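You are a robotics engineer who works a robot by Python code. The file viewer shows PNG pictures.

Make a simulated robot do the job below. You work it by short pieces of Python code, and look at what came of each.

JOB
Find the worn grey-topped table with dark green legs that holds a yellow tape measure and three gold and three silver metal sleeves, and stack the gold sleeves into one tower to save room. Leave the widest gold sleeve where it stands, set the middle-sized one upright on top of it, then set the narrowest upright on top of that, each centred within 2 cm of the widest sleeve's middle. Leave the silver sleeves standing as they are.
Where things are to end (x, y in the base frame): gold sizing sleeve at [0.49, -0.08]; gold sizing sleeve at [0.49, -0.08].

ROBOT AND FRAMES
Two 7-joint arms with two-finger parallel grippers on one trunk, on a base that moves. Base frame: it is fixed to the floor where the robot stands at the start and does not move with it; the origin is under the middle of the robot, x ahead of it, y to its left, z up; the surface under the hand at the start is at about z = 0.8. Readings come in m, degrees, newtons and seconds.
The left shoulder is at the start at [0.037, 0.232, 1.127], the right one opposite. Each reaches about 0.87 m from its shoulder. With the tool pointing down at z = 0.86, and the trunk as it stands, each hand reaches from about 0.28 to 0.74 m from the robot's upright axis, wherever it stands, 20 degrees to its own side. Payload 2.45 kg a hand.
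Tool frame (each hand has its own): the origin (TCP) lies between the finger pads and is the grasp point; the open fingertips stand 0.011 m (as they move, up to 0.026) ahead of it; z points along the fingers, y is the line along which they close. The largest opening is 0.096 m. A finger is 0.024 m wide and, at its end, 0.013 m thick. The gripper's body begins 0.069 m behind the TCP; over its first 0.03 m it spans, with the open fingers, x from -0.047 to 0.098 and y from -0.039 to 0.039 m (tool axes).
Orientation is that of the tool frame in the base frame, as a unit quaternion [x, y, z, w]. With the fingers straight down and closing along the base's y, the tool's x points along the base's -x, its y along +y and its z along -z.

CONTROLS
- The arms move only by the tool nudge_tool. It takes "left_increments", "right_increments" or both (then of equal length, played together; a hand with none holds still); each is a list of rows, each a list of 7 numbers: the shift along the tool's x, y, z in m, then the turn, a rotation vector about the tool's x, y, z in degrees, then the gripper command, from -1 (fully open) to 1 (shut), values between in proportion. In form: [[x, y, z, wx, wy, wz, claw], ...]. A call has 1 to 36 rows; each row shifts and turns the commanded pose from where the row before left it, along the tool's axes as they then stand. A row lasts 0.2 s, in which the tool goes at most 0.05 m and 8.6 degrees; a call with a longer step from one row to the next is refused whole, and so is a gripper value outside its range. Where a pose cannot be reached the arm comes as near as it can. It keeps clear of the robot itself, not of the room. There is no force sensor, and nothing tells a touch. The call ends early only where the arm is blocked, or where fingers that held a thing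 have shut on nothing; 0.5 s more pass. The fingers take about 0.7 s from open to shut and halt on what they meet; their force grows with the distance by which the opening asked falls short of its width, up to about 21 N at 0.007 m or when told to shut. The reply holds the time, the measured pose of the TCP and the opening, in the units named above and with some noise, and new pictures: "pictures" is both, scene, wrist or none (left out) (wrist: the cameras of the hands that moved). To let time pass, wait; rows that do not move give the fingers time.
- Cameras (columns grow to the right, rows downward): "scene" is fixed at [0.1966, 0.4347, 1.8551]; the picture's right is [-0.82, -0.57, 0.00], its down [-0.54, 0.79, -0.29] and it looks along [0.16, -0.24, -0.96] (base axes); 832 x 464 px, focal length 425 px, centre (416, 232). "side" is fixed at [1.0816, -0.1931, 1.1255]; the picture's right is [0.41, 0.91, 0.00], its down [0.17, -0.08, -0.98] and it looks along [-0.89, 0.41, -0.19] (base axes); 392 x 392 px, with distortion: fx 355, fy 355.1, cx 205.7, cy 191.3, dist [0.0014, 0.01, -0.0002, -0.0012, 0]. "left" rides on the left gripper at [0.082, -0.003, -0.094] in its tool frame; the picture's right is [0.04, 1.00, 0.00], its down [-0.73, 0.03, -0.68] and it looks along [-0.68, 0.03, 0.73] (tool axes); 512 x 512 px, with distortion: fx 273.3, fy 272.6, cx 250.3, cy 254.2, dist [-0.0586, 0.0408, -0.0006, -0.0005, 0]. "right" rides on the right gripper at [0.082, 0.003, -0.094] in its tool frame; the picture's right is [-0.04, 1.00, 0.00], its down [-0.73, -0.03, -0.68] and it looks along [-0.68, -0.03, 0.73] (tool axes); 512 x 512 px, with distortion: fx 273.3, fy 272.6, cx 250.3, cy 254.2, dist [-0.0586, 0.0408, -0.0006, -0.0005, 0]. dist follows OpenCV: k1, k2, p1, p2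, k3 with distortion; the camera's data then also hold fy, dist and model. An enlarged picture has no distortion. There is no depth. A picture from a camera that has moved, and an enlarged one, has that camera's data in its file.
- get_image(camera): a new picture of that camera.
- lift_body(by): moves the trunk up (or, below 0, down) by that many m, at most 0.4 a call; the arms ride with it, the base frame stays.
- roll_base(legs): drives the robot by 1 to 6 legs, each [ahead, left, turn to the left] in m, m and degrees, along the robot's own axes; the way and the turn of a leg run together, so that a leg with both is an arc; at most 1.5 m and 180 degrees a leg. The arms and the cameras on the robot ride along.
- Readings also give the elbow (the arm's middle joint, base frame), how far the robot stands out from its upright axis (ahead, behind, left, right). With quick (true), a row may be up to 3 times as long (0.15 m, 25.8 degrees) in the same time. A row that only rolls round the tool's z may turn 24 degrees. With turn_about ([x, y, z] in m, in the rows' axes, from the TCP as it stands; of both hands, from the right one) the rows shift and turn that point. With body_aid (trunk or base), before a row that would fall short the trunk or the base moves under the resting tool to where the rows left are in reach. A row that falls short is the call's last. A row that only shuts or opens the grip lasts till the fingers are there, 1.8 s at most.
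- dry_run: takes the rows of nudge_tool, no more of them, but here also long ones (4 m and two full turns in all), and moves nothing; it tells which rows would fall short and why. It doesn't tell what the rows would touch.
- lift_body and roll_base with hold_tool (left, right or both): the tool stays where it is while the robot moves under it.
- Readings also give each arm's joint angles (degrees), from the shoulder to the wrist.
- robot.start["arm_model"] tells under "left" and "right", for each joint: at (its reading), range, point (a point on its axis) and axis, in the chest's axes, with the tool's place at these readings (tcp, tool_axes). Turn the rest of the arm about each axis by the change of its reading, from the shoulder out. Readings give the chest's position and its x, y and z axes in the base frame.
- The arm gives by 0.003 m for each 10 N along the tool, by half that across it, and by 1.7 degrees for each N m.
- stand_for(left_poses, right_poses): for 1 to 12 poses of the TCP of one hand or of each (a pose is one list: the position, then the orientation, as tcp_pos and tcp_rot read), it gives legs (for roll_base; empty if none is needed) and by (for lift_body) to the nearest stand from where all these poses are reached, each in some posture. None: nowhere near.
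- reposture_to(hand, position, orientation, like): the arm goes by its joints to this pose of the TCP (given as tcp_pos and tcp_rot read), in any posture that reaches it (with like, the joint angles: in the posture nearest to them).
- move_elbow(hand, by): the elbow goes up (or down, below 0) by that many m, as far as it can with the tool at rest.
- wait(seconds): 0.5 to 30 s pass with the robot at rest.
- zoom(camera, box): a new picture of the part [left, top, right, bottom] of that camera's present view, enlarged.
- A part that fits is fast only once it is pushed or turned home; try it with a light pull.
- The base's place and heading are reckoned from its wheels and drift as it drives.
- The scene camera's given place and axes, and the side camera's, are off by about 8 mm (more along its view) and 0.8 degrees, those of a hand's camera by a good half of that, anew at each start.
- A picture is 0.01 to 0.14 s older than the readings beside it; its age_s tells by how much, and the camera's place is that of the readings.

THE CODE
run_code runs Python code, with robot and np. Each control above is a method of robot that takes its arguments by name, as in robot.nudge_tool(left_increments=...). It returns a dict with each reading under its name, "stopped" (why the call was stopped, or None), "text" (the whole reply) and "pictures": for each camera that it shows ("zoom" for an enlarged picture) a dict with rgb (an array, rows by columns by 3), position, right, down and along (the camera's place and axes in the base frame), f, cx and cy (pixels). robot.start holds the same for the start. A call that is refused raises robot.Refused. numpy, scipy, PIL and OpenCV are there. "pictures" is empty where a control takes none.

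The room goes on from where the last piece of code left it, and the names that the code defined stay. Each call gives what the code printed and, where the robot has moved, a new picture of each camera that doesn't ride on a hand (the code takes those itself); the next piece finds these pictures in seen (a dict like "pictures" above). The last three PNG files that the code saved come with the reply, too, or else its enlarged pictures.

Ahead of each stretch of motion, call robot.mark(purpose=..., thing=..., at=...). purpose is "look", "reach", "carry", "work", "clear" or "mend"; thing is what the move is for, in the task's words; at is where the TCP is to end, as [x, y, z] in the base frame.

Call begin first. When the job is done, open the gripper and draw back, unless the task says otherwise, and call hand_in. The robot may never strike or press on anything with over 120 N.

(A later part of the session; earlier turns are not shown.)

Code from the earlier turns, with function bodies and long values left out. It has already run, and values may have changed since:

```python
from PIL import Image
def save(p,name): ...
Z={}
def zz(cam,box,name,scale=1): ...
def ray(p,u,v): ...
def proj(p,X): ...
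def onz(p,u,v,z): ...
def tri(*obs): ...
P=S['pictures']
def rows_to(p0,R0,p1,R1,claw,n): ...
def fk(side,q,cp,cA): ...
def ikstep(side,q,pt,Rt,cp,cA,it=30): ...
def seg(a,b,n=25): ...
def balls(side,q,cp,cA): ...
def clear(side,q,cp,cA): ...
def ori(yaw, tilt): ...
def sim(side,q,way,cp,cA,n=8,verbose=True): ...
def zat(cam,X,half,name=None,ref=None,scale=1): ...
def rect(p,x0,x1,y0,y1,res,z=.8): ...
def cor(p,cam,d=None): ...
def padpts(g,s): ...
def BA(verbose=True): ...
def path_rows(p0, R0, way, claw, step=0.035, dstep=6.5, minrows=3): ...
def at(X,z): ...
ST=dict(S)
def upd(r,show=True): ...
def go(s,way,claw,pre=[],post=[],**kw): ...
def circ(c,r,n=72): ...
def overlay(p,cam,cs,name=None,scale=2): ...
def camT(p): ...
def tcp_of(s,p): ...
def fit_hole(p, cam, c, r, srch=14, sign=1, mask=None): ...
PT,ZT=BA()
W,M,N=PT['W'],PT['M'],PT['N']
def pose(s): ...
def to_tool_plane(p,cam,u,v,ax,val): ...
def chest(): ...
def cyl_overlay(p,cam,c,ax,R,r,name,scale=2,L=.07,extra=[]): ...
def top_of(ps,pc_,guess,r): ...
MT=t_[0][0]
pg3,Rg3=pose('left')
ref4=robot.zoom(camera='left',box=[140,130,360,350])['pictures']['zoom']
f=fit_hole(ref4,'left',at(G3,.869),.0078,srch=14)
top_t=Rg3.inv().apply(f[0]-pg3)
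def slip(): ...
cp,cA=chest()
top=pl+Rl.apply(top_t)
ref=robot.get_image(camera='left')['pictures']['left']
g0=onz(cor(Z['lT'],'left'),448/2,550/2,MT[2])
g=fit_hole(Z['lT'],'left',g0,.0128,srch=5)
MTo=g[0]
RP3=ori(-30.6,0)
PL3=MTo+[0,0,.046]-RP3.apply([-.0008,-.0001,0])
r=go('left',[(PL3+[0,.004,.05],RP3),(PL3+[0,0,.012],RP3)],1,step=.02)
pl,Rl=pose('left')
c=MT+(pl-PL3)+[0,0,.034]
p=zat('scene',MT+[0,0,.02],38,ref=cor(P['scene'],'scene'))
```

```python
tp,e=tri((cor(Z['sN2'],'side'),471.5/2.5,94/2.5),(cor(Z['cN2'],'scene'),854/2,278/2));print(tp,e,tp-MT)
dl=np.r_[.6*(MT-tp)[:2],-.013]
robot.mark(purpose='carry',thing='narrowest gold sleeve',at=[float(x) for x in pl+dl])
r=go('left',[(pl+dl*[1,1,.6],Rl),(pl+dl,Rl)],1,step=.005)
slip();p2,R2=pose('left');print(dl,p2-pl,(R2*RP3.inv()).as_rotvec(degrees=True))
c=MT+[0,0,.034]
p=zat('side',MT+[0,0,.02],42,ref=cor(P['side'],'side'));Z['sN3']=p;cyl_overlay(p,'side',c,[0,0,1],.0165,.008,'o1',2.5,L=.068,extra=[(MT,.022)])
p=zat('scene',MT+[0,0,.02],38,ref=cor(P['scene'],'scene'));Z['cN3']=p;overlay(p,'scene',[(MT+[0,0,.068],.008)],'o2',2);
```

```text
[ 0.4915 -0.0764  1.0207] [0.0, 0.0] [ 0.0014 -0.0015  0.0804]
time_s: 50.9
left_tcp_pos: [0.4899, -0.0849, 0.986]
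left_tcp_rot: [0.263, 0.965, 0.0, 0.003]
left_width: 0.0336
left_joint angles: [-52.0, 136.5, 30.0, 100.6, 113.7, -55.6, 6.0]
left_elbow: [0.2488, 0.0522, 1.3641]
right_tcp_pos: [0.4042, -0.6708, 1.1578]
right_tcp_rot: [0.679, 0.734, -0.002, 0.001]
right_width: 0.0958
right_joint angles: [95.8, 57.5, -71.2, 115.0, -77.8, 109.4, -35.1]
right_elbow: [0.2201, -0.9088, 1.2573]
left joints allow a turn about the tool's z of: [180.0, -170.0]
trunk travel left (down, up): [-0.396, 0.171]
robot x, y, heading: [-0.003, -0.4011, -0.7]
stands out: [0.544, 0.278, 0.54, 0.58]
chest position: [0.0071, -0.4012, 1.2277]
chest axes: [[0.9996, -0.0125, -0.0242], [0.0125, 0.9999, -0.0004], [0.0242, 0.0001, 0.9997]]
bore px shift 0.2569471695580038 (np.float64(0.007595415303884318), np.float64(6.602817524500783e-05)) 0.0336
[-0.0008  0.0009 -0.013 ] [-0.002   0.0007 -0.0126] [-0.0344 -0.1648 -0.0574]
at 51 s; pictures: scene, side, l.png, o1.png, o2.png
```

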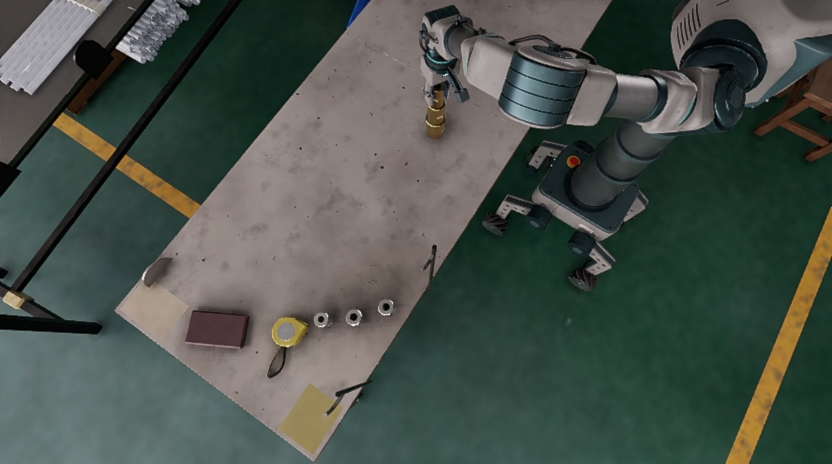

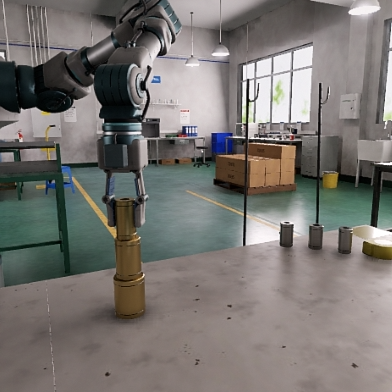

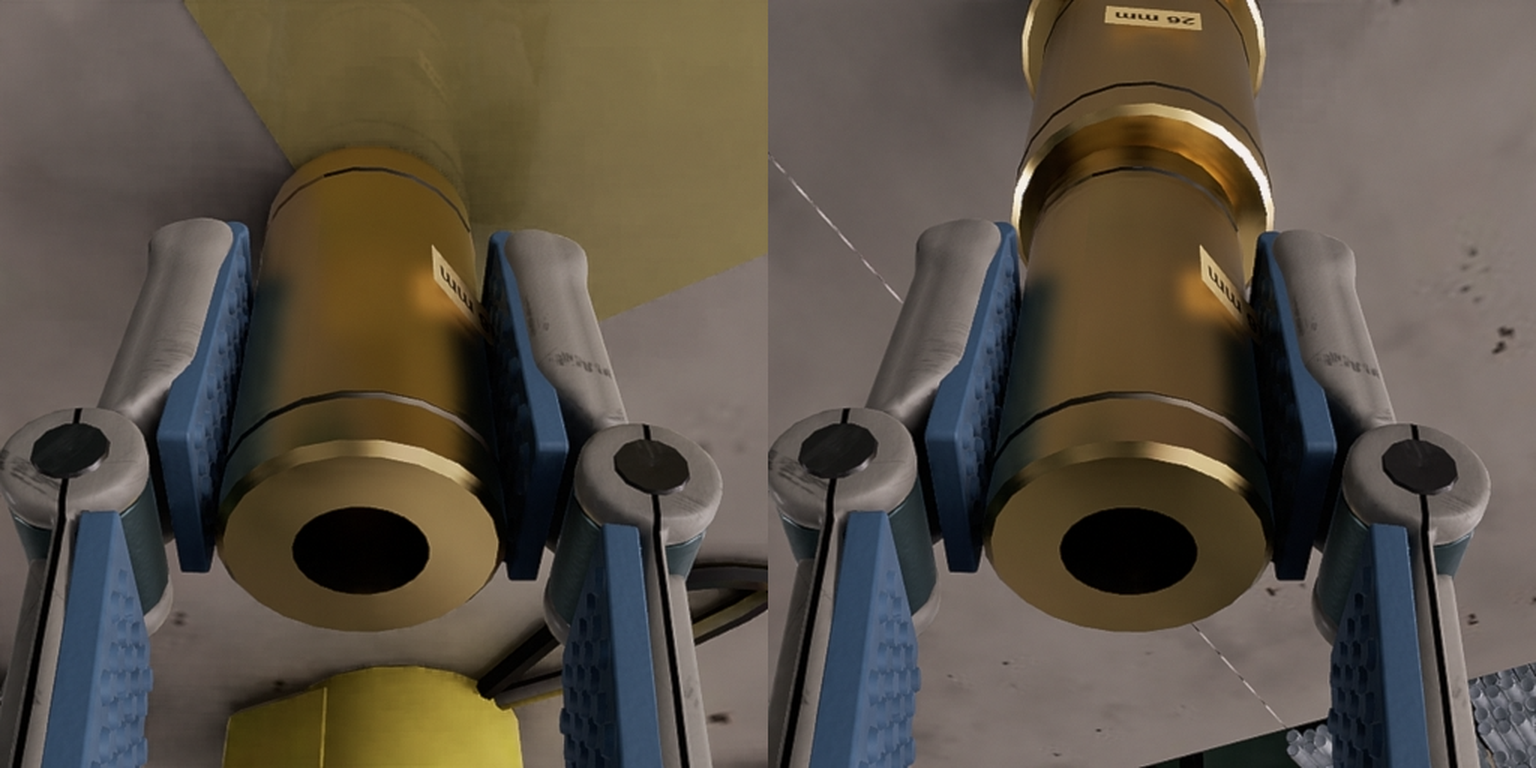

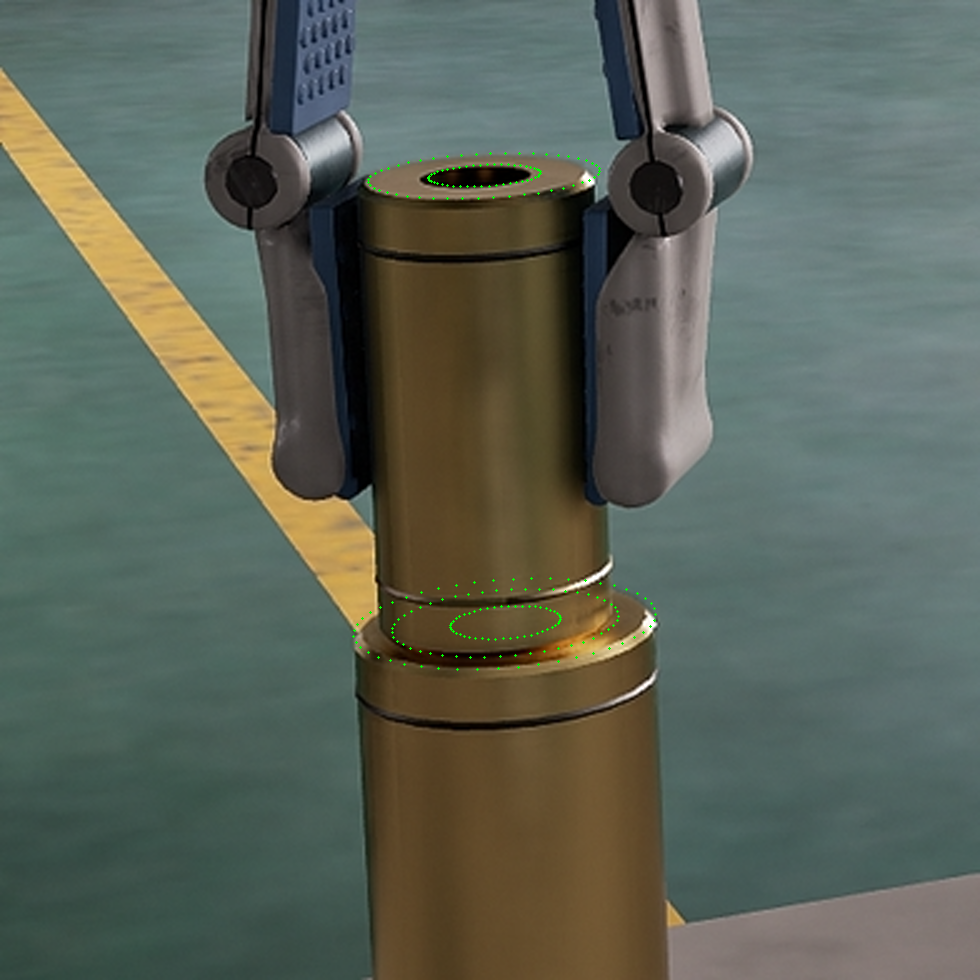

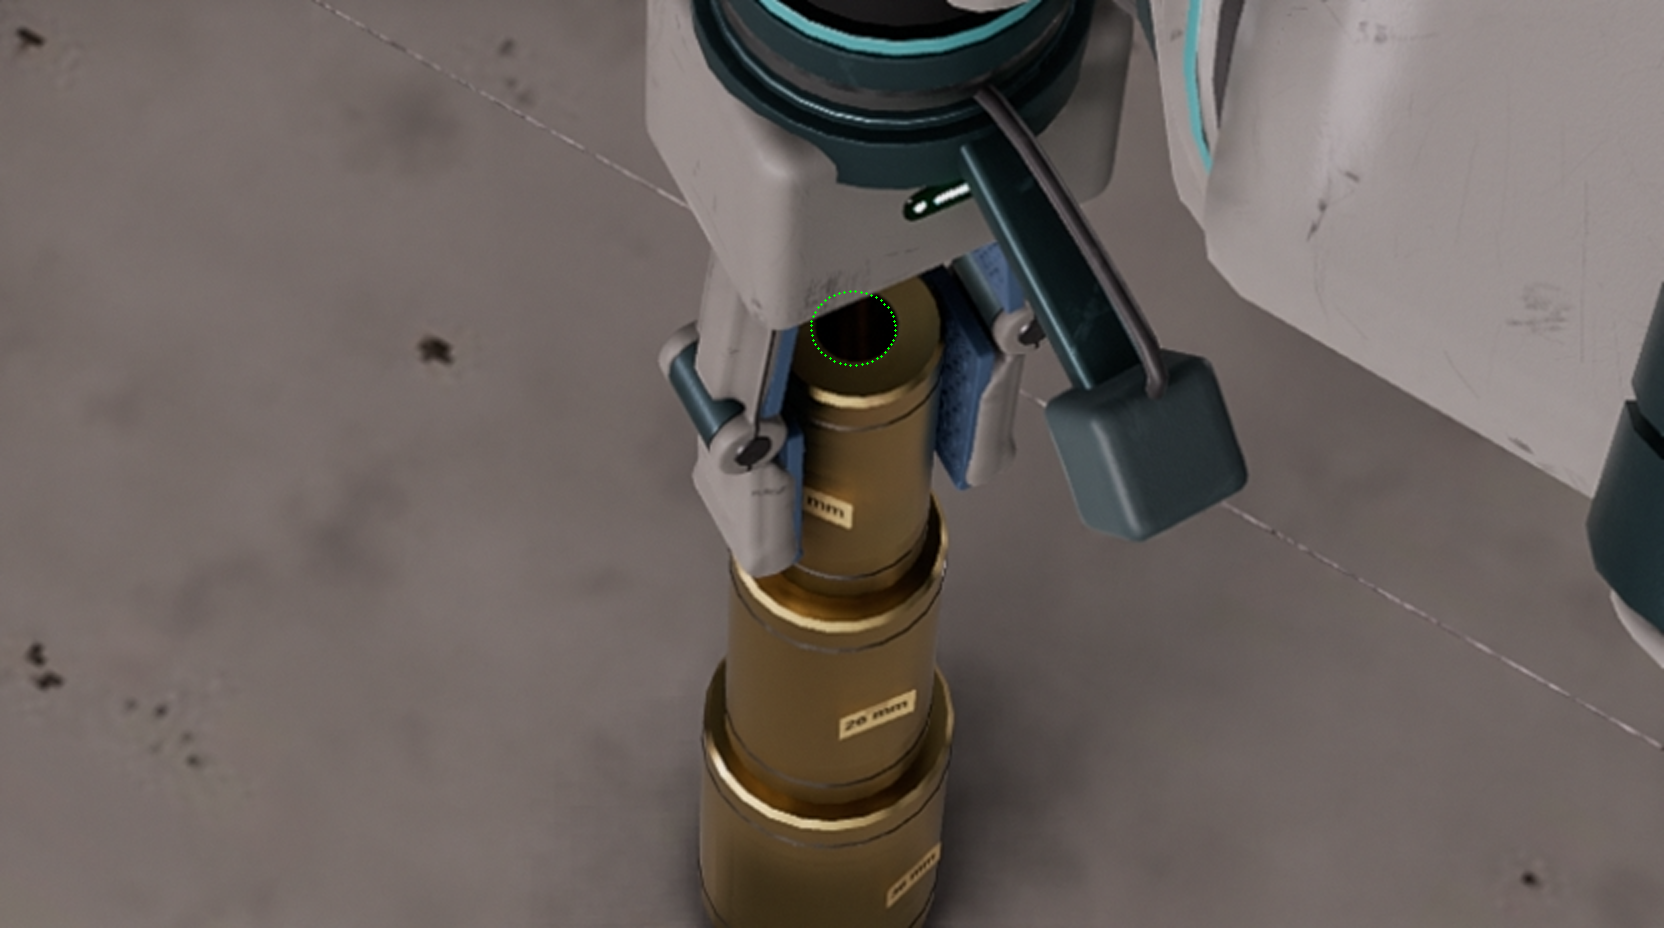

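```python
pl,Rl=pose('left');end=pl+[-.04,.06,.16]
sim('left',ST['left_joint angles'],[(pl+[0,0,.08],Rl),(end,Rl)],*chest())
robot.mark(purpose='clear',thing='narrowest gold sleeve',at=[float(x) for x in end])
r=go('left',[(pl+[0,0,.08],Rl),(end,Rl)],-1,pre=[[0,0,0,0,0,0,-1]],step=.028)
a=zat('side',at(W,.905),72,'o1',ref=cor(P['side'],'side'),scale=2.5)
b=zat('scene',at(W,.905),40,'o2',ref=cor(P['scene'],'scene'),scale=1.5)
a2=zat('side',MT+[0,0,.05],35,ref=cor(P['side'],'side'))
t_=top_of(a2,b,MT+[0,-.001,.068],.008);print(t_,'offset from widest',t_[0][0]-W)
now=robot.get_image(camera='scene')['pictures']['scene']
z_=robot.zoom(camera='scene',box=[130,250,420,464])['pictures']['zoom']
overlay(z_,'scene',[(PT[k],.009) for k in('S1','S2','S3')],'o3',2);
```

```text
[ 0.489 -0.087  1.066] [-44. 136.  32. 100. 119. -65.   3.] el [0.23 0.05 1.39] (0.199, 'el-r1') err 0.000
   [ 0.449 -0.027  1.146] [-29. 126.  29. 102. 119. -78.  -3.] el [0.16 0.1  1.4 ] (0.198, 'el-r1') err 0.000
time_s: 54.0
left_tcp_pos: [0.4488, -0.0235, 1.1472]
left_tcp_rot: [0.264, 0.965, 0.0, 0.002]
left_width: 0.0959
left_joint angles: [-28.1, 125.5, 29.3, 102.2, 119.1, -79.0, -2.6]
left_elbow: [0.1545, 0.099, 1.4005]
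right_tcp_pos: [0.4039, -0.6707, 1.1579]
right_tcp_rot: [0.679, 0.734, -0.002, 0.001]
right_width: 0.0958
right_joint angles: [95.8, 57.4, -71.3, 114.8, -77.8, 109.4, -35.2]
right_elbow: [0.2242, -0.9094, 1.2585]
left joints allow a turn about the tool's z of: [170.0, -190.0]
trunk travel left (down, up): [-0.396, 0.171]
robot x, y, heading: [-0.0031, -0.4011, -0.7]
stands out: [0.497, 0.278, 0.585, 0.58]
chest position: [0.0048, -0.3997, 1.2274]
chest axes: [[0.9996, -0.0126, -0.0233], [0.0126, 0.9999, -0.0005], [0.0233, 0.0002, 0.9997]]
((array([ 0.4899, -0.076 ,  1.0082]), [0.0002, 0.0002]), np.float64(0.007478484246521702), np.float64(0.007553451057744409)) offset from widest [ 0.0002 -0.0007  0.1382]
at 54 s; pictures: scene, side, o1.png, o2.png, o3.png
```

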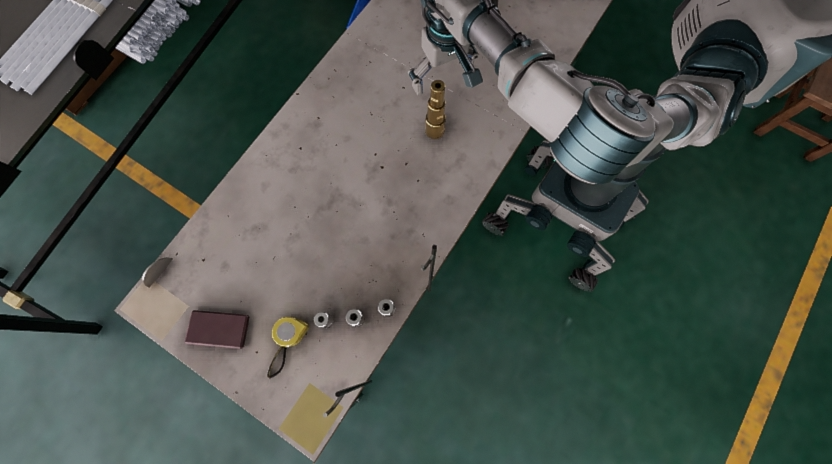

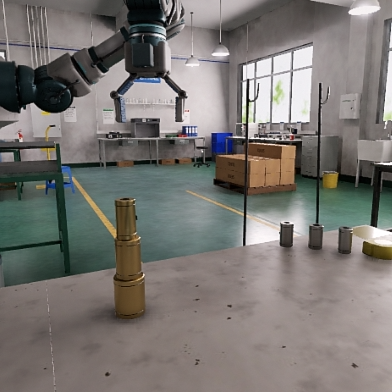

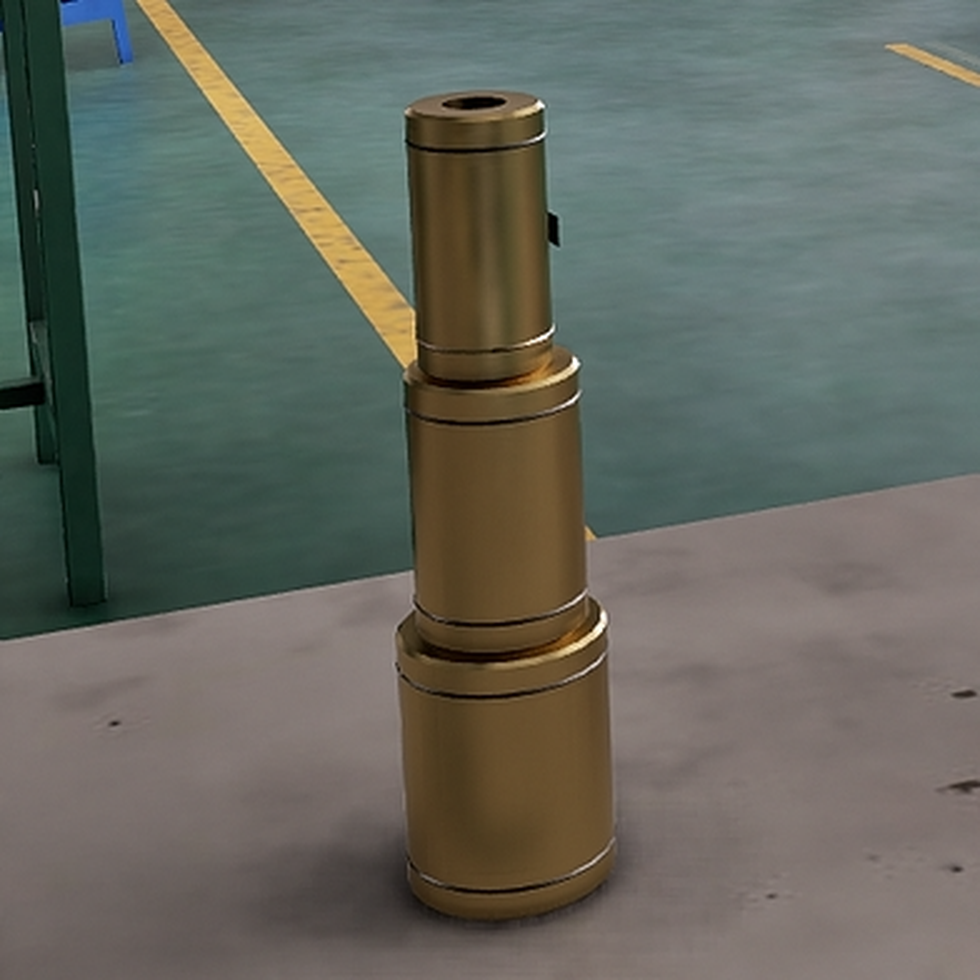

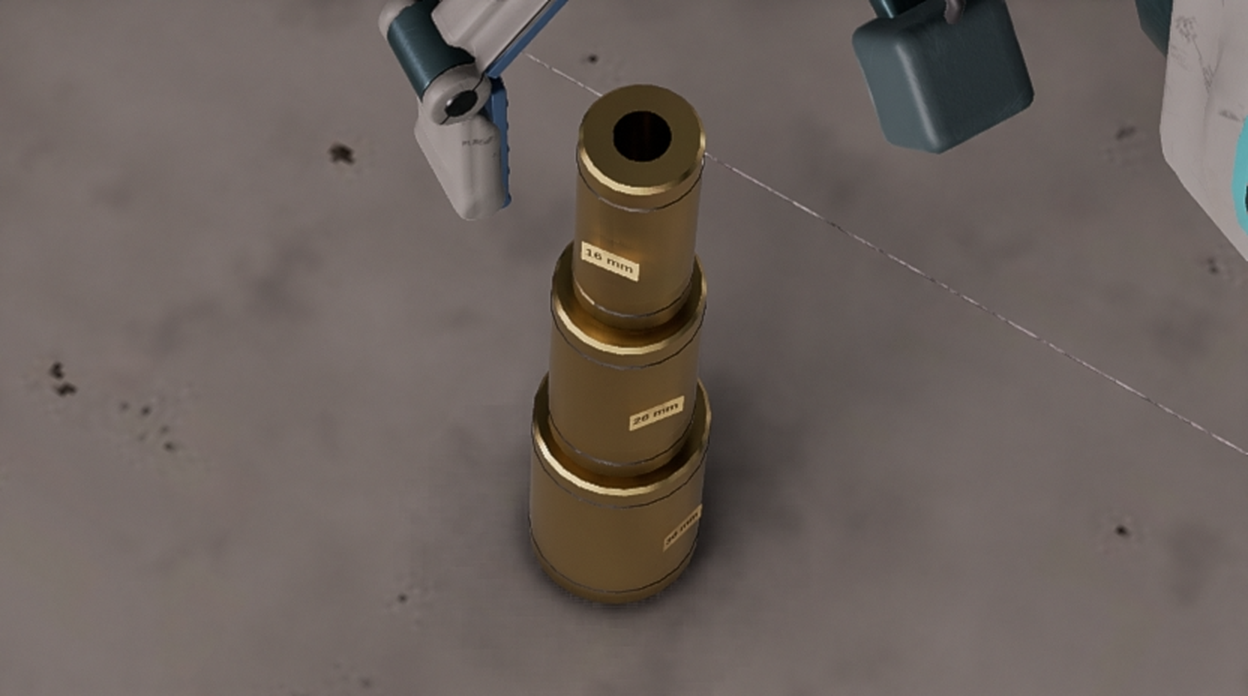

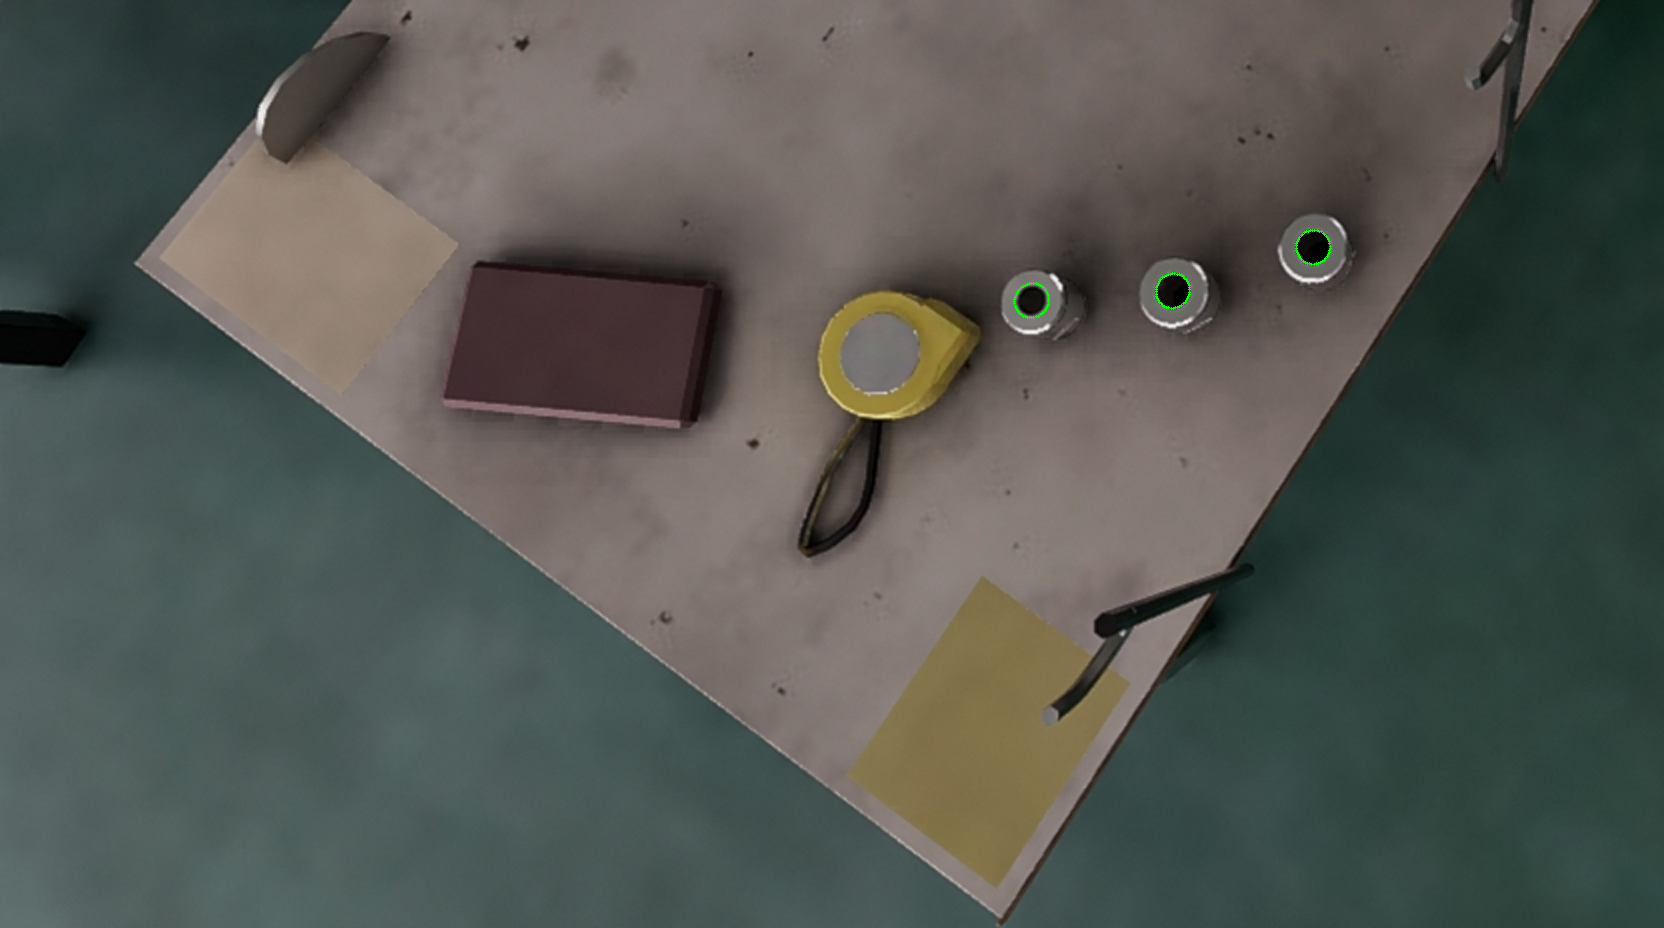

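Request:
hand_in()

```text
Handed in.
```

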